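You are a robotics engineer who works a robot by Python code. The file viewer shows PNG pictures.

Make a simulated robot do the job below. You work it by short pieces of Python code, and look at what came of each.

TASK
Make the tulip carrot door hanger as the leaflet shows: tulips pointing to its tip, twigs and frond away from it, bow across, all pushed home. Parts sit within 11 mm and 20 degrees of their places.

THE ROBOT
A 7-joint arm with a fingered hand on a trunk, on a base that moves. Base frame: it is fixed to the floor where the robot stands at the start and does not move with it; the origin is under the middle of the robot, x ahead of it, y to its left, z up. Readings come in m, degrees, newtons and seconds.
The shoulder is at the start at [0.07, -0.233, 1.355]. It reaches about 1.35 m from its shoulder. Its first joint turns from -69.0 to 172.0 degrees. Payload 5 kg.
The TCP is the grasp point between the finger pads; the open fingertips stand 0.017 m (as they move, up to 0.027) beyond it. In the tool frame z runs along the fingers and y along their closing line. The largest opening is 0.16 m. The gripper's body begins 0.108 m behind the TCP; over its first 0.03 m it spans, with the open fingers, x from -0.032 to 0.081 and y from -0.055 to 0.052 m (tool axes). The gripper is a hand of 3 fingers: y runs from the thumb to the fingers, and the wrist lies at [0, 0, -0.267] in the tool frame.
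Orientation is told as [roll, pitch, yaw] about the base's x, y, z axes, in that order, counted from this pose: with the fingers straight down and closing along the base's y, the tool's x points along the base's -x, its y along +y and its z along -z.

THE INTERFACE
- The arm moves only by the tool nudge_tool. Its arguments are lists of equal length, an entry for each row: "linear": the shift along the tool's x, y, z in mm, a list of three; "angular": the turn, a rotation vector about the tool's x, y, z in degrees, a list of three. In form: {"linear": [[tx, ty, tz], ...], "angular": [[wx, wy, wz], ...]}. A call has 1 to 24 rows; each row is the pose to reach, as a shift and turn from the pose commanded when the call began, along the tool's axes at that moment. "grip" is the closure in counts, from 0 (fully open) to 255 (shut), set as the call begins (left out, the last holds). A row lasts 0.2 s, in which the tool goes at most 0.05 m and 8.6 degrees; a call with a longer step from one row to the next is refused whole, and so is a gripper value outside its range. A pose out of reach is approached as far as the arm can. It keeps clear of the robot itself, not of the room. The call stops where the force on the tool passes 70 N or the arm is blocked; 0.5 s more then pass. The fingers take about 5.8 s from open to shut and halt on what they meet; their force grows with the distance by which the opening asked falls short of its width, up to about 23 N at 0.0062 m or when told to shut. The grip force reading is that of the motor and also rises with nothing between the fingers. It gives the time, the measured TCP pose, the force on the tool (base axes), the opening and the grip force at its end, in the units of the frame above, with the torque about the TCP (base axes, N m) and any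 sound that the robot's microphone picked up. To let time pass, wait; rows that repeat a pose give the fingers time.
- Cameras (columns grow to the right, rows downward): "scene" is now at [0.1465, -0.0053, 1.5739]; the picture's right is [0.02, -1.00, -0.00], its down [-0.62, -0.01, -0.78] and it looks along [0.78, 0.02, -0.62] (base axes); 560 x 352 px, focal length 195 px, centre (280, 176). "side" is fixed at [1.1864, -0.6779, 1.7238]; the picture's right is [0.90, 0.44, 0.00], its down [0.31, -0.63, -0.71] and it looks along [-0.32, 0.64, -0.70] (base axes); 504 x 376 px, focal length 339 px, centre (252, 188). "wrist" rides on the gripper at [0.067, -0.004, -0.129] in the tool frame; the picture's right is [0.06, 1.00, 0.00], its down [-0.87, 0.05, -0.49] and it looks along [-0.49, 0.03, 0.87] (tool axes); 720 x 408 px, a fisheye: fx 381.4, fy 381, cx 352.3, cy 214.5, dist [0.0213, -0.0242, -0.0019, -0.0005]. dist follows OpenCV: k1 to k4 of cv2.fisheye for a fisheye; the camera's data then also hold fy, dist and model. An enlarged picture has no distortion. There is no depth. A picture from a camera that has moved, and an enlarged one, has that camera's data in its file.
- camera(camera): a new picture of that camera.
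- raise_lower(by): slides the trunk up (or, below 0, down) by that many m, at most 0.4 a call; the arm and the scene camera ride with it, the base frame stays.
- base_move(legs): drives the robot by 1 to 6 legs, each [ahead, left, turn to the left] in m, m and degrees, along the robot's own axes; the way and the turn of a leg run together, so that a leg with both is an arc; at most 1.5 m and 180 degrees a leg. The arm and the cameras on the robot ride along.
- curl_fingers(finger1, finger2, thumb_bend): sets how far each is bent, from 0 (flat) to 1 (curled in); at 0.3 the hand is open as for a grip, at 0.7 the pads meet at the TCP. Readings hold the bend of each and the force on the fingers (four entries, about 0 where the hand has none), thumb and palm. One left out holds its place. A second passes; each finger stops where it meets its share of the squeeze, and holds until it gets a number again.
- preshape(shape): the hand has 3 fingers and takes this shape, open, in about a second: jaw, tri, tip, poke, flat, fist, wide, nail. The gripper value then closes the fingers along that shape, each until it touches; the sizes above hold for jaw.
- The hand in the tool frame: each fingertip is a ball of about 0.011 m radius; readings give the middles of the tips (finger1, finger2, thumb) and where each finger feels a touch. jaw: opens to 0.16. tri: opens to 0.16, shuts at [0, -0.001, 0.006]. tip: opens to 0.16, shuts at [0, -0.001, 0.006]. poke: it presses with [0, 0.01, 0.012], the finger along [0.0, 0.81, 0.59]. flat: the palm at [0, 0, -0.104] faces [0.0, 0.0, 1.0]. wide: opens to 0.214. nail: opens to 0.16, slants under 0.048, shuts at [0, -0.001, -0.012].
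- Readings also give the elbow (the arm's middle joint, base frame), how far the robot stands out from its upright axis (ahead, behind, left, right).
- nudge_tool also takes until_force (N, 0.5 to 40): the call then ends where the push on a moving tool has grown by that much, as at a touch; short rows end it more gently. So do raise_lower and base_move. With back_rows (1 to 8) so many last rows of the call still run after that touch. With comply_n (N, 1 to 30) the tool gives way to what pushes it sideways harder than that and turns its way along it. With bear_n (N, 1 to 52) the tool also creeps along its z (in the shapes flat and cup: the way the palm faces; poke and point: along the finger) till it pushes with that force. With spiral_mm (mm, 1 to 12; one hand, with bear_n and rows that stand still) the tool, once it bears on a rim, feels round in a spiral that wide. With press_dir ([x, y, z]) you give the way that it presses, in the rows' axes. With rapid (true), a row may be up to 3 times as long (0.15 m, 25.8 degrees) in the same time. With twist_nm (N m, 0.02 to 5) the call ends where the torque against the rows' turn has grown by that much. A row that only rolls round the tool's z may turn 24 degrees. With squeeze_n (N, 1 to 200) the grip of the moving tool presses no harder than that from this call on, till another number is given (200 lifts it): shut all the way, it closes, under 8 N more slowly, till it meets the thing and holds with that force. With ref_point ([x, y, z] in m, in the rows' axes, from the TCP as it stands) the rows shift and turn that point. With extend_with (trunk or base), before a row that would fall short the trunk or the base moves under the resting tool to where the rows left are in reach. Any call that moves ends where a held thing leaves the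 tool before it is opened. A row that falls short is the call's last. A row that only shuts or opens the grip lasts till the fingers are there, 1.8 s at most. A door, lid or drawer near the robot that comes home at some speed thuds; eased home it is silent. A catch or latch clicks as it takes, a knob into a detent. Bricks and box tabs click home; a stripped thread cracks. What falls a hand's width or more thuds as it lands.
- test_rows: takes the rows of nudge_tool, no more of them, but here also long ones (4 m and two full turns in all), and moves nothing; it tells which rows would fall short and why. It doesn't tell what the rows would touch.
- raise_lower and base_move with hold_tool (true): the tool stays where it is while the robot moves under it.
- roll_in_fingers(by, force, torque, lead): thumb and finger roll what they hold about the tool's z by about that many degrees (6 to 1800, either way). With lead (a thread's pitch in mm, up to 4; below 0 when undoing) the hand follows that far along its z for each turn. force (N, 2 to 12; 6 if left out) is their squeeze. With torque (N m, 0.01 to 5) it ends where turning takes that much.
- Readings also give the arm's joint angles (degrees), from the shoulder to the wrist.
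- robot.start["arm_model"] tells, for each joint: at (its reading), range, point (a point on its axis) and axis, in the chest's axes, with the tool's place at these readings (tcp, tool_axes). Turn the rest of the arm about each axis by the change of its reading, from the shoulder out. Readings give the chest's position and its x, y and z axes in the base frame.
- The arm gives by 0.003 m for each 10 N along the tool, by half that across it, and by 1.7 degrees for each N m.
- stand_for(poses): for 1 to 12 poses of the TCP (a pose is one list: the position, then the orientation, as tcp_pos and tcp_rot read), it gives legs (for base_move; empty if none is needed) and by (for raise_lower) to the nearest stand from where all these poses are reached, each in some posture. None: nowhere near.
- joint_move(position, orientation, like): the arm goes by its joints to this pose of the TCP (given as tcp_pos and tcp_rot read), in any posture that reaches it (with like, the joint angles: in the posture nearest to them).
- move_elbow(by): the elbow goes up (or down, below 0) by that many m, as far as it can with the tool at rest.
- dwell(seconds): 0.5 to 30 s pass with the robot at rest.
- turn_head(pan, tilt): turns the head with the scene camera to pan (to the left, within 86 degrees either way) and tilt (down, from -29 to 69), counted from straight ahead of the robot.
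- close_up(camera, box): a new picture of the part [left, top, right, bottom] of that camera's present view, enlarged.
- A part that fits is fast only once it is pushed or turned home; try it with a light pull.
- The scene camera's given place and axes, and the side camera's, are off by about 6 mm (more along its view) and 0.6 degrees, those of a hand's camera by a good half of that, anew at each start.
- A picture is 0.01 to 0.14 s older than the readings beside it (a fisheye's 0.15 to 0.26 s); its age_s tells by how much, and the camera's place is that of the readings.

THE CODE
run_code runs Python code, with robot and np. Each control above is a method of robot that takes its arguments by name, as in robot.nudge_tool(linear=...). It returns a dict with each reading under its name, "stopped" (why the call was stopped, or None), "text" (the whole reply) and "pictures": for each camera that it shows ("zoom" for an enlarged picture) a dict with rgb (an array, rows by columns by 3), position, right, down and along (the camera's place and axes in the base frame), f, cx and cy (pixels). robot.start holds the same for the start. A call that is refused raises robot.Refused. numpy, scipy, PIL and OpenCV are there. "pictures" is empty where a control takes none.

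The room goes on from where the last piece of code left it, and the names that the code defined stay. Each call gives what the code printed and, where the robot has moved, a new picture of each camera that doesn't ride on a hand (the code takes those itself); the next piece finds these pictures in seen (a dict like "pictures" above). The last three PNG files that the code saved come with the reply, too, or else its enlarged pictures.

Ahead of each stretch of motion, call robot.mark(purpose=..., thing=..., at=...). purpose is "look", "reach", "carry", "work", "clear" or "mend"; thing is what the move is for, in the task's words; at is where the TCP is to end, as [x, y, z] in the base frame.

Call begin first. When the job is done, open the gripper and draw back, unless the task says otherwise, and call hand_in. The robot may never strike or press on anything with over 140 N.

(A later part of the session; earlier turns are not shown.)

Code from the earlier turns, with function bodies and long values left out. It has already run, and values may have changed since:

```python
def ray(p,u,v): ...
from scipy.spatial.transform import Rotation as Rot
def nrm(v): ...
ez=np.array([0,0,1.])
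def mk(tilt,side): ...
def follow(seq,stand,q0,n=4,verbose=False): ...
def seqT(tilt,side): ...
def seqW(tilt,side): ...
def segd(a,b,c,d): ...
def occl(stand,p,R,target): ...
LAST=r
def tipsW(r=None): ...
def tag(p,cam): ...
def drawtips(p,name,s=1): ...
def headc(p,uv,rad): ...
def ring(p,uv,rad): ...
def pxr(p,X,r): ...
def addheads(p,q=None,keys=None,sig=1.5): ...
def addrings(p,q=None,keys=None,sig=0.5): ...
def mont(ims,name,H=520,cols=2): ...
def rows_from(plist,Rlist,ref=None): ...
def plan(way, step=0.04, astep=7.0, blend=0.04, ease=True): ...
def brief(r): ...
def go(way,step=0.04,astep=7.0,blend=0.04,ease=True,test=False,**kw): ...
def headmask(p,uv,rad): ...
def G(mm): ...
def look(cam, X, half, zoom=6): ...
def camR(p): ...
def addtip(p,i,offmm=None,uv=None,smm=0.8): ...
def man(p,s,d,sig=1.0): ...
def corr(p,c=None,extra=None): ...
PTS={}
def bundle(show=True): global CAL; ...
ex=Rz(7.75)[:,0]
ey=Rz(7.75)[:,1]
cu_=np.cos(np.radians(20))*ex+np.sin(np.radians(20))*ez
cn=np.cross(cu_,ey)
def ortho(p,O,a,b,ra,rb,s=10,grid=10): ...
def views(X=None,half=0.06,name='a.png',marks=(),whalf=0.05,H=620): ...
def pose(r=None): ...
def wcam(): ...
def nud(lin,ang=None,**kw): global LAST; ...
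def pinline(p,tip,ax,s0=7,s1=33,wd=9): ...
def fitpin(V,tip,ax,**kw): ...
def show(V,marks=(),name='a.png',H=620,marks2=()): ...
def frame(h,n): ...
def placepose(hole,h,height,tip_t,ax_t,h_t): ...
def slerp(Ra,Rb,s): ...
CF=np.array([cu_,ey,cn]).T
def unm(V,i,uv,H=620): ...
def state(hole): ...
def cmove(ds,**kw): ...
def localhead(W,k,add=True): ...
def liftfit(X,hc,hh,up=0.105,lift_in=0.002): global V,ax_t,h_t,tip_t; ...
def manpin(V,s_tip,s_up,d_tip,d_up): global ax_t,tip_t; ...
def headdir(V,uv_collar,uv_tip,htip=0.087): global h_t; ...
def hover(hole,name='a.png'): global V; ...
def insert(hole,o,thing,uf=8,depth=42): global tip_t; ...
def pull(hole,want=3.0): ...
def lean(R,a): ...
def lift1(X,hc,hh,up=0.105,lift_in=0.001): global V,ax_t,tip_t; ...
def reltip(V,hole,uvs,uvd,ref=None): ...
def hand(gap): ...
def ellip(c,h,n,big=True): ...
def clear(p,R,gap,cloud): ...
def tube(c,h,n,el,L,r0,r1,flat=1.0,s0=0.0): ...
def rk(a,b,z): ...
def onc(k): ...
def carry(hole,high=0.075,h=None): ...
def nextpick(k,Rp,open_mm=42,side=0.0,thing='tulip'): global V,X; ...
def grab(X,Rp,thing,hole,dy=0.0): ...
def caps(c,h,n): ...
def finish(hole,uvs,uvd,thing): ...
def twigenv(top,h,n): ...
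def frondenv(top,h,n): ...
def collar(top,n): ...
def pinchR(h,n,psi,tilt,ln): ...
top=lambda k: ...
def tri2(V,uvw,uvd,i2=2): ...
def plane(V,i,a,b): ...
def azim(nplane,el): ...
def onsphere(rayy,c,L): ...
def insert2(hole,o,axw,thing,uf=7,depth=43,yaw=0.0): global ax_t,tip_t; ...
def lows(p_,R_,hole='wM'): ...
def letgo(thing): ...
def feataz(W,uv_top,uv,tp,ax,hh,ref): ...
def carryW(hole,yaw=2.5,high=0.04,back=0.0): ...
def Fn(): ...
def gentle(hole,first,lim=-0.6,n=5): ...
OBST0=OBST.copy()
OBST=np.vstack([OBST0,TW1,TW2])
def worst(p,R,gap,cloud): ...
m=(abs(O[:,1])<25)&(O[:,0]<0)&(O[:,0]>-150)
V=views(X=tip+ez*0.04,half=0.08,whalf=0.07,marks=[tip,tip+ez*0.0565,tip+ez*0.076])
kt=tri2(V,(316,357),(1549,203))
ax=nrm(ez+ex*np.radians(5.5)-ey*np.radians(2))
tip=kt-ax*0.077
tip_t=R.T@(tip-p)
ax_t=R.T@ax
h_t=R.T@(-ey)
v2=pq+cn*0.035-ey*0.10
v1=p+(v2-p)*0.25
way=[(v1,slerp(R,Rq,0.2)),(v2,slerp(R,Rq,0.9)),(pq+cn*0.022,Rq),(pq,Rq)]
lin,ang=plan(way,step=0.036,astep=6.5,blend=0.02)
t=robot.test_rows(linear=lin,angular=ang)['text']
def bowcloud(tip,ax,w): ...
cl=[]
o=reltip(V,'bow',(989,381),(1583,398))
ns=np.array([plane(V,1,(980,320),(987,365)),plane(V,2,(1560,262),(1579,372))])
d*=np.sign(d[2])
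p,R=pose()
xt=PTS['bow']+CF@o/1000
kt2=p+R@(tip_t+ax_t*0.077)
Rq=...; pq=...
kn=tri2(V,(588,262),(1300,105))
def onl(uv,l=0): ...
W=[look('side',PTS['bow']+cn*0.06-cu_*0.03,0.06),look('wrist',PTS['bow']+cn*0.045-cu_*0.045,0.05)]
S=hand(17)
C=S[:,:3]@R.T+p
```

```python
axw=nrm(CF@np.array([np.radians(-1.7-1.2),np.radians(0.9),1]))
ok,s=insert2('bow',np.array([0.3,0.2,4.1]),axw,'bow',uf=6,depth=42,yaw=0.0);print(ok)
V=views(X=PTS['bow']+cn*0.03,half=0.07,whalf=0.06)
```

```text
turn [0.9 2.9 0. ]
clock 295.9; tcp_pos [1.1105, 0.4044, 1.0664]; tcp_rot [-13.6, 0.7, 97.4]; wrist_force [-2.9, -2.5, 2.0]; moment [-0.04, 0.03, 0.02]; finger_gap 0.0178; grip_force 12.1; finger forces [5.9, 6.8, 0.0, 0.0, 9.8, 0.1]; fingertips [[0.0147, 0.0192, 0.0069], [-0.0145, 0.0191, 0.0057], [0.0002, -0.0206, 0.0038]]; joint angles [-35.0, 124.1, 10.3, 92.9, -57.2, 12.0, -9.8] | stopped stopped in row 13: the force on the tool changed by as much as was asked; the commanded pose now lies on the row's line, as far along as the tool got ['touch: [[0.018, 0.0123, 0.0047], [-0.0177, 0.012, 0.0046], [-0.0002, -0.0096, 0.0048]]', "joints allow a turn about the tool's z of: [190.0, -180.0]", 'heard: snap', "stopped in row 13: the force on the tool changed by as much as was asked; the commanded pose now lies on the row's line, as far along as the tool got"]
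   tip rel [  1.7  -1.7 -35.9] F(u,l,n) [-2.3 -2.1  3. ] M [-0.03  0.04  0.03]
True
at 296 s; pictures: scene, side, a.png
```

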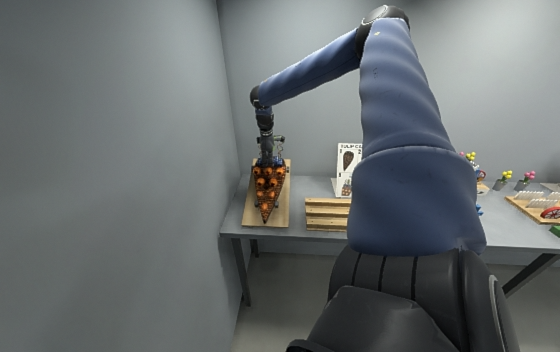

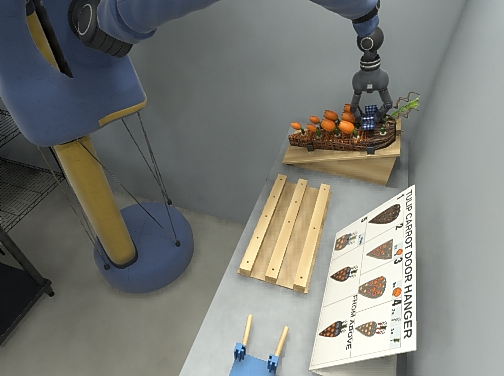

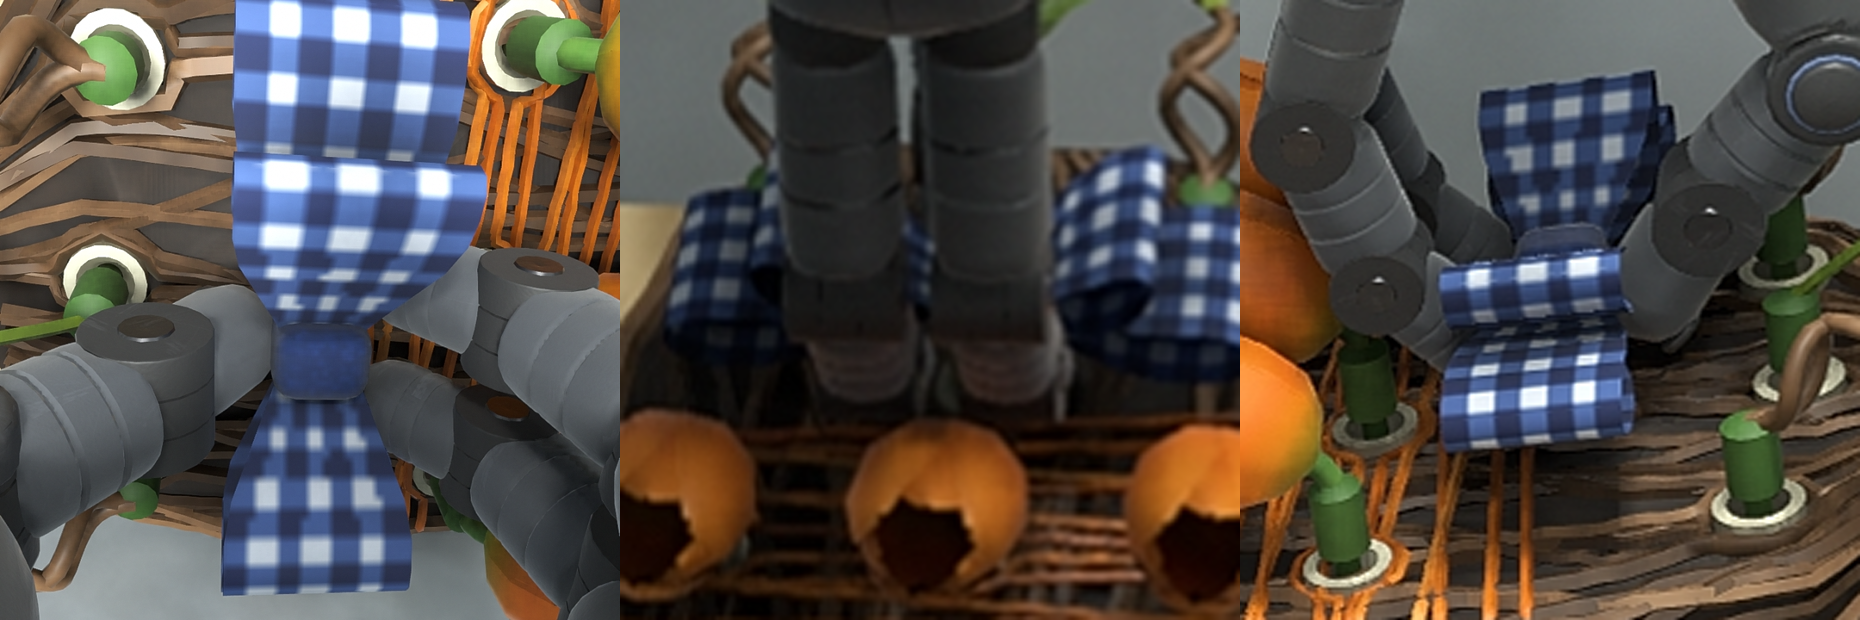

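```python
r=cmove([[-0.2,-0.2,-0.3],[-0.4,-0.4,-0.6]]+[[-0.4,-0.4,-0.6]]*2,squeeze_n=2.5);state('bow');print(Fn())
if 'pop' not in r['text']:
    r=cmove([[0,-0.2,0.7],[0,-0.4,1.4]]+[[0,-0.4,2.2]]*4);state('bow');print(Fn())
for i in range(3):
    if 'pop' in r['text'] or Fn()<-0.7: break
    r=cmove([[0,0,0.4]]+[[0,0,0.8]]*3);state('bow');print(Fn())
p,R=pose();col=np.vstack([OBST,collar(top('uM'),cn),collar(top('wM'),cn)])
for up in (0,4,8,12,16,24):
    print(up,[clear(p+cn*up/1000,R,gp,col) for gp in (18,24,28,32,36)])
```

```text
clock 297.2; tcp_pos [1.1104, 0.4044, 1.0663]; tcp_rot [-13.7, 0.7, 97.4]; wrist_force [-2.5, -2.3, 2.5]; moment [0.01, 0.02, -0.01]; finger_gap 0.0181; grip_force 2.8; finger forces [2.1, 2.5, 0.0, 0.0, 2.9, 0.0]; fingertips [[0.0146, 0.0204, 0.0076], [-0.0145, 0.0204, 0.0059], [-0.0004, -0.0195, 0.0048]]; joint angles [-35.0, 124.1, 10.3, 92.9, -57.2, 11.8, -9.7] | stopped None ['mean force: [-2.86, -2.49, 2.61]', 'touch: [[0.0179, 0.0123, 0.0048], [-0.0177, 0.0114, 0.0037], [0.0005, -0.0109, 0.0054]]', "joints allow a turn about the tool's z of: [190.0, -180.0]"]
   tip rel [  1.8  -1.8 -36. ] F(u,l,n) [-2.1 -2.1  3.5] M [ 0.01  0.02 -0.01]
3.489857311906776
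clock 298.5; tcp_pos [1.1102, 0.4042, 1.0669]; tcp_rot [-13.8, 0.8, 97.4]; wrist_force [-1.5, -0.8, -2.0]; moment [0.02, -0.01, 0.02]; finger_gap 0.0183; grip_force 2.9; finger forces [2.4, 2.0, 0.0, 0.1, 2.4, 0.0]; fingertips [[0.0146, 0.0204, 0.0076], [-0.0145, 0.0204, 0.0059], [-0.0004, -0.0195, 0.0048]]; joint angles [-34.7, 124.1, 10.2, 93.2, -57.3, 11.7, -9.6] | stopped None ['mean force: [-1.52, -0.93, -1.48]', 'touch: [[0.0181, 0.012, 0.0044], [-0.0183, 0.0116, 0.0035], [0.0004, -0.0099, 0.0057]]', "joints allow a turn about the tool's z of: [190.0, -180.0]"]
   tip rel [  2.   -2.2 -35.7] F(u,l,n) [-2.  -0.7 -0.8] M [ 0.02 -0.01  0.01]
-0.9330125814360218
0 [3.9, 2.0, 0.9, -0.1, -0.9]
4 [5.1, 3.4, 2.4, 1.5, 0.6]
8 [7.1, 5.5, 4.5, 3.5, 2.5]
12 [9.4, 7.8, 6.8, 5.8, 4.9]
16 [11.9, 10.3, 9.4, 8.5, 7.5]
24 [17.4, 16.0, 15.0, 14.0, 13.0]
at 299 s; pictures: scene, side
```

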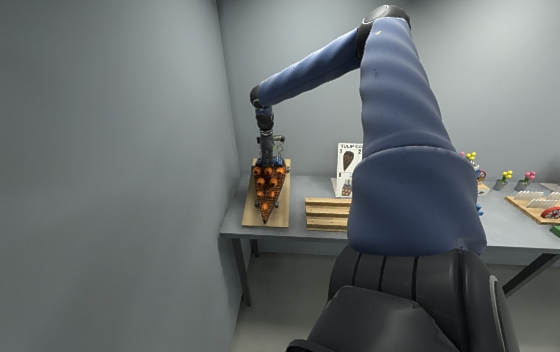

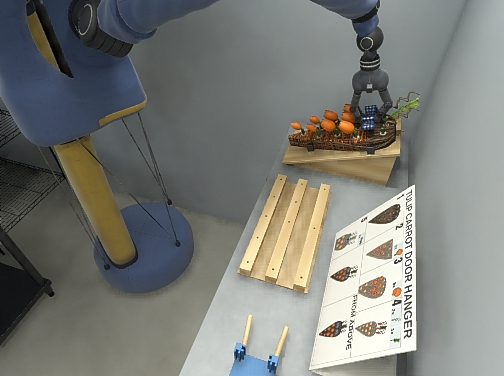

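```python
p,R=pose();pe=p+cn*0.18-ey*0.09
robot.mark(purpose='clear',thing='bow',at=pe.tolist())
r=cmove([[0,0,0]],grip=G(27));print(LAST['finger forces'],LAST['finger_gap'])
if 'pop' not in r['text'] and max(LAST['finger forces'])<0.8:
    p,R=pose()
    way=[(p+cn*0.055,R),(pe,R)]
    lin,ang=plan(way,step=0.028,blend=0.015);t=robot.test_rows(linear=lin,angular=ang)['text'];print(t[:100]);assert t.startswith('every row')
    r=go(way,step=0.028,blend=0.015,grip=G(31),squeeze_n=200)
    Cc=PTS['bow']-cu_*0.04+cn*0.02
    V=[look('wrist',Cc,0.22),look('scene',Cc,0.24),look('side',Cc,0.26)]
    print(show(V,H=700))
```

```text
clock 299.6; tcp_pos [1.1104, 0.4045, 1.0676]; tcp_rot [-13.8, 0.8, 97.4]; wrist_force [-0.1, 0.0, -0.1]; moment [-0.02, 0.0, -0.01]; finger_gap 0.0257; grip_force 0.0; finger forces [0.0, 0.0, 0.1, 0.0, 0.1, 0.1]; fingertips [[0.0153, 0.0245, 0.0066], [-0.0154, 0.0245, 0.007], [0.0, -0.0246, 0.0046]]; joint angles [-34.6, 124.1, 10.2, 93.1, -57.3, 11.7, -9.7] | stopped None ['mean force: [-0.48, -0.36, -1.01]', "joints allow a turn about the tool's z of: [190.0, -180.0]"]
[0.0, 0.0, 0.1, 0.0, 0.1, 0.1] 0.0257
every row is in reach
fingertips at the last pose, as now bent (base frame): [[1.042, 0.29, 1.222], 
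clock 302.1; tcp_pos [1.0613, 0.3073, 1.2337]; tcp_rot [-13.8, 0.9, 97.4]; wrist_force [-0.1, 0.4, -0.1]; moment [0.02, -0.02, -0.03]; finger_gap 0.0292; grip_force 0.2; finger forces [0.0, 0.0, 0.1, 0.0, 0.0, 0.0]; fingertips [[0.0146, 0.0263, 0.0062], [-0.0154, 0.0245, 0.007], [0.0001, -0.0276, 0.0054]]; joint angles [-6.6, 125.6, -2.3, 102.7, -68.5, 18.2, -13.6] | stopped None ["joints allow a turn about the tool's z of: [190.0, -170.0]"]
   err mm [-0.1  0.6 -1.2] deg [-0.1 -0.   0. ]
[700, 708, 695]
at 302 s; pictures: scene, side
```

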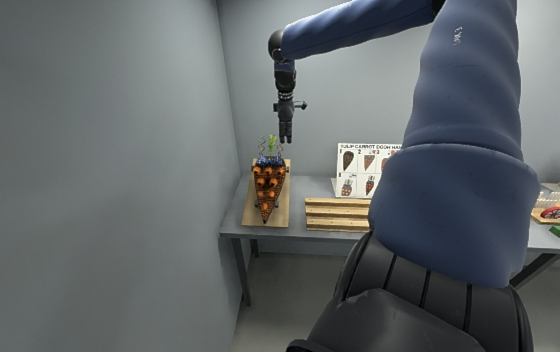

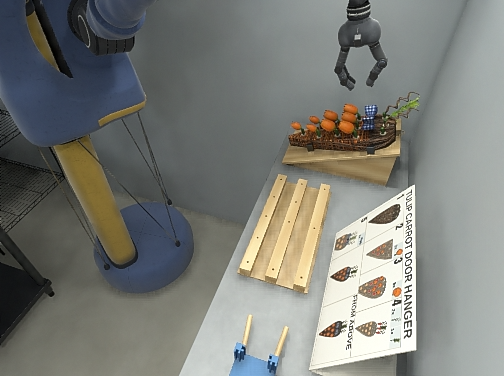

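```python
show([V[0],V[1]],name='b.png',H=850)
Ls=look('scene',rk(1165,-335,935),0.10)
show([V[2],Ls],name='c.png',H=850)
```

```text
at 302 s; pictures: b.png, c.png
```

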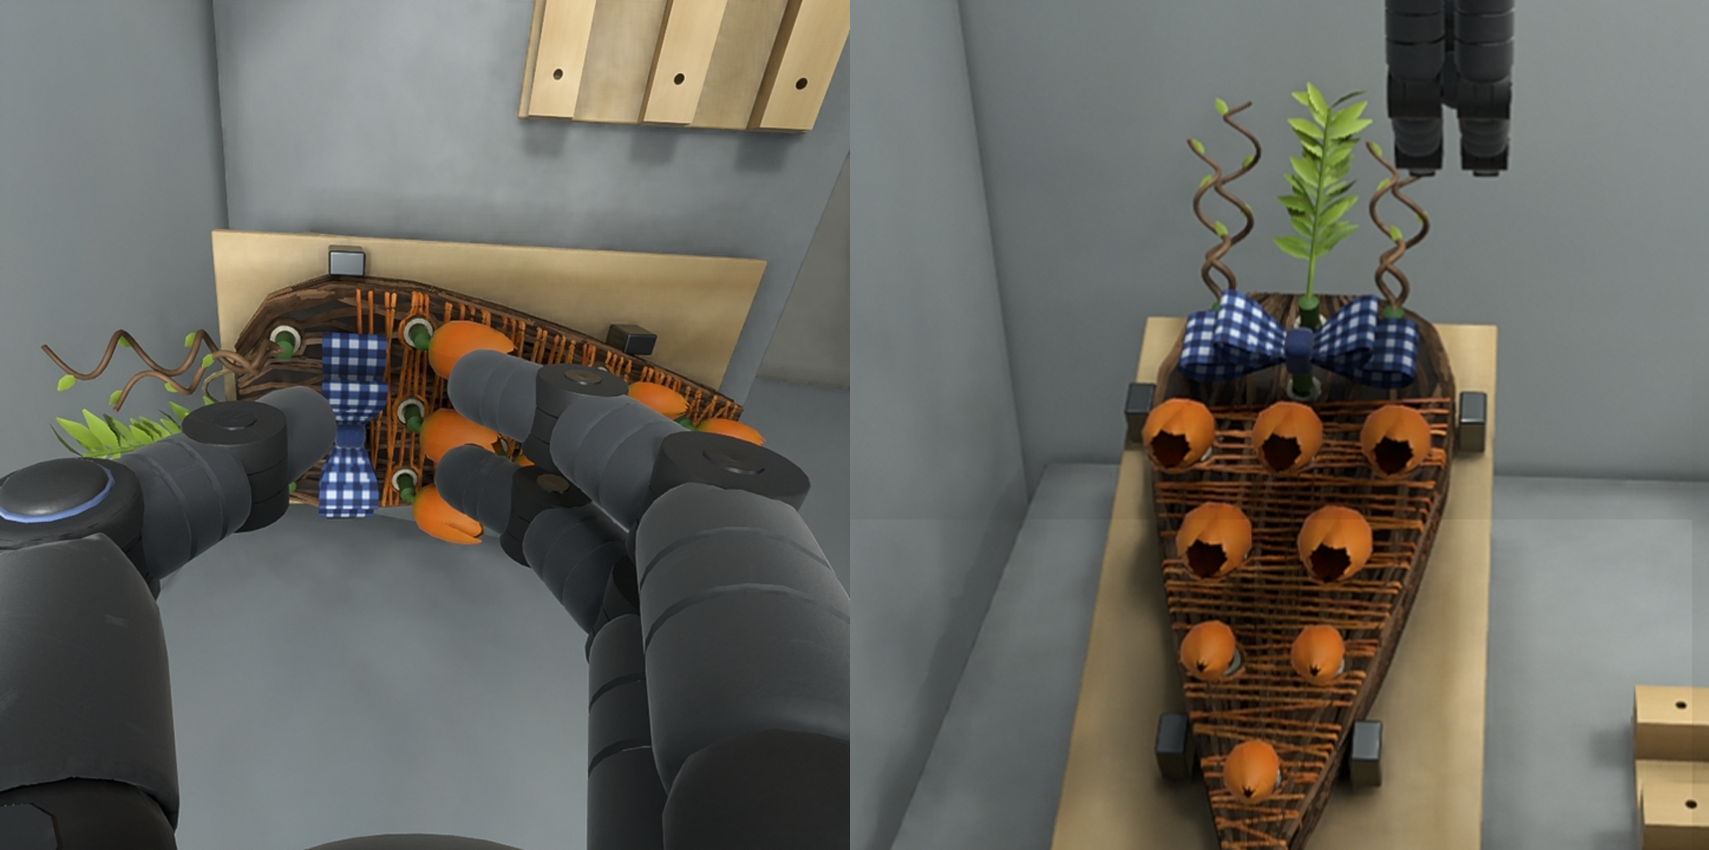

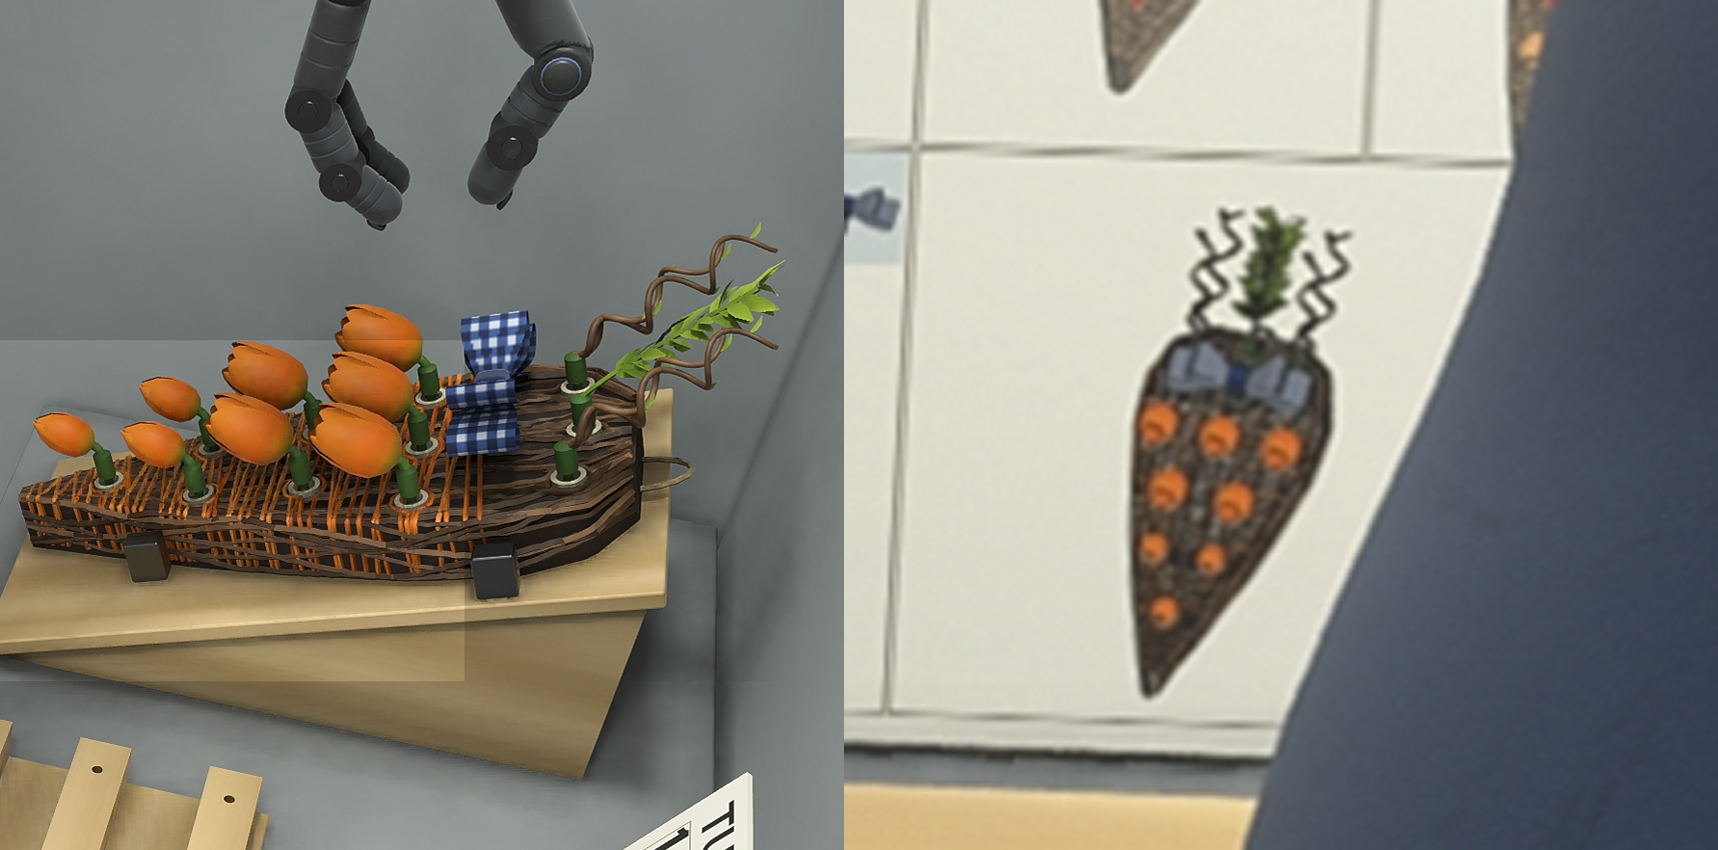

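```python
mk=[onc(k) for k in ('tL','tR','uL','uM','uR')]+[PTS[k]+cn*0.042-cu_*0.020 for k in ('b0','bL','bR')]
mk+=[top(k)+cu_*s*np.cos(.454)+cn*s*np.sin(.454) for k in ('wL','wM','wR') for s in (0.05,0.10)]+[PTS['bow']+cn*0.034+ey*s for s in (-.066,.066)]
tp_=[top(k) for k in ('b0','bL','bR','tL','tR','uL','uM','uR','wL','wM','wR')]
show([V[1],V[2]],marks=mk,marks2=tp_,name='b.png',H=850)
```

```text
at 302 s; pictures: b.png
```

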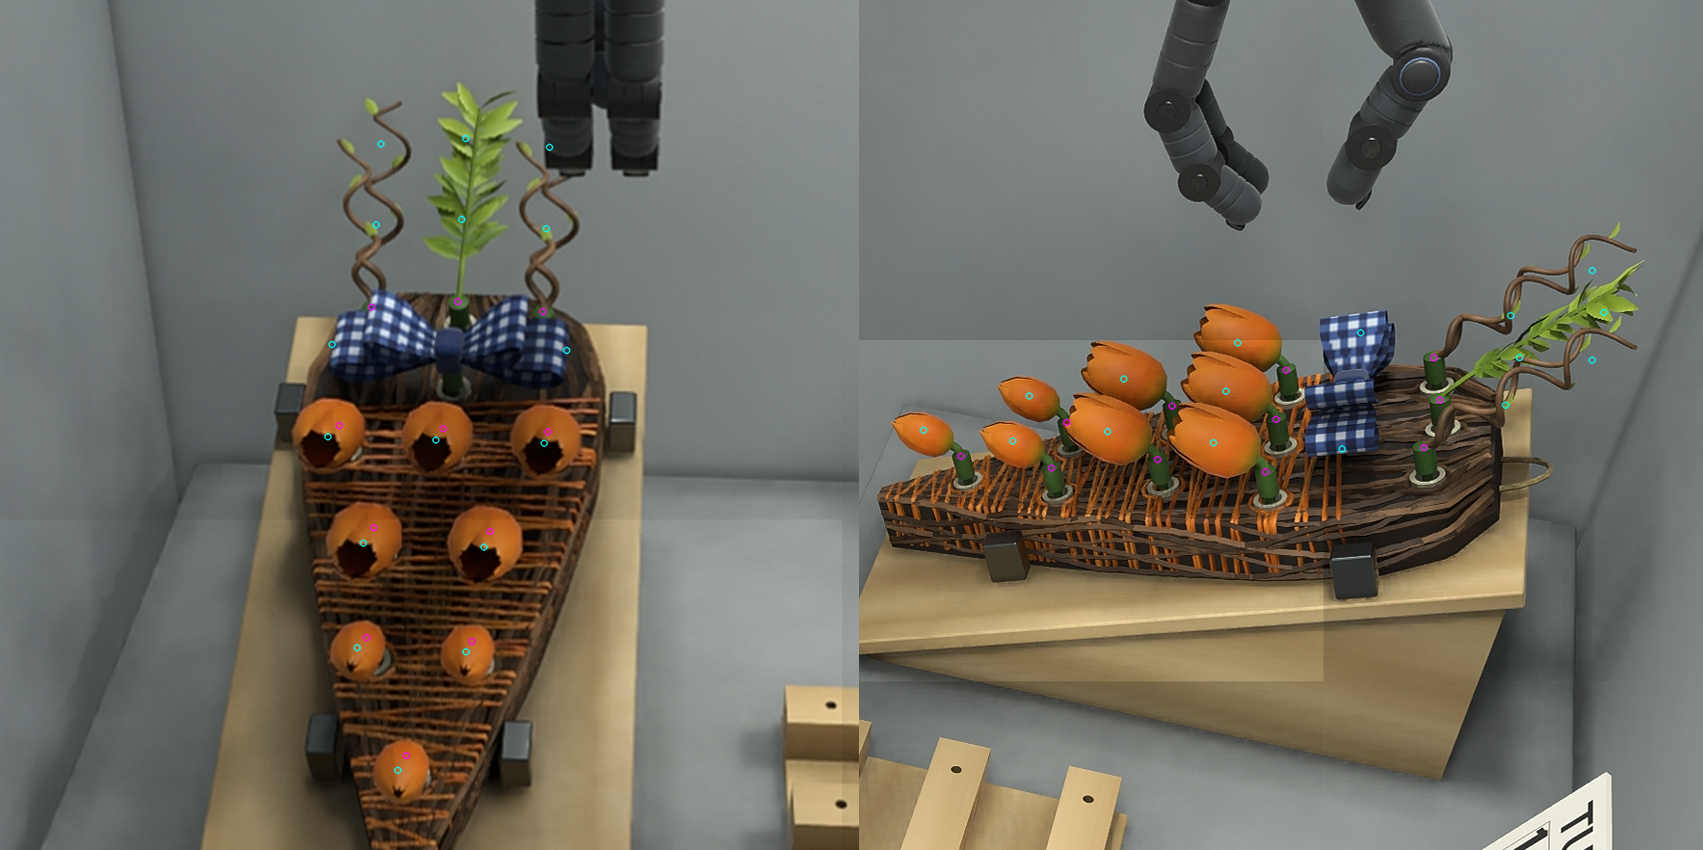

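Request:
hand_in()

```text
Handed in.
```

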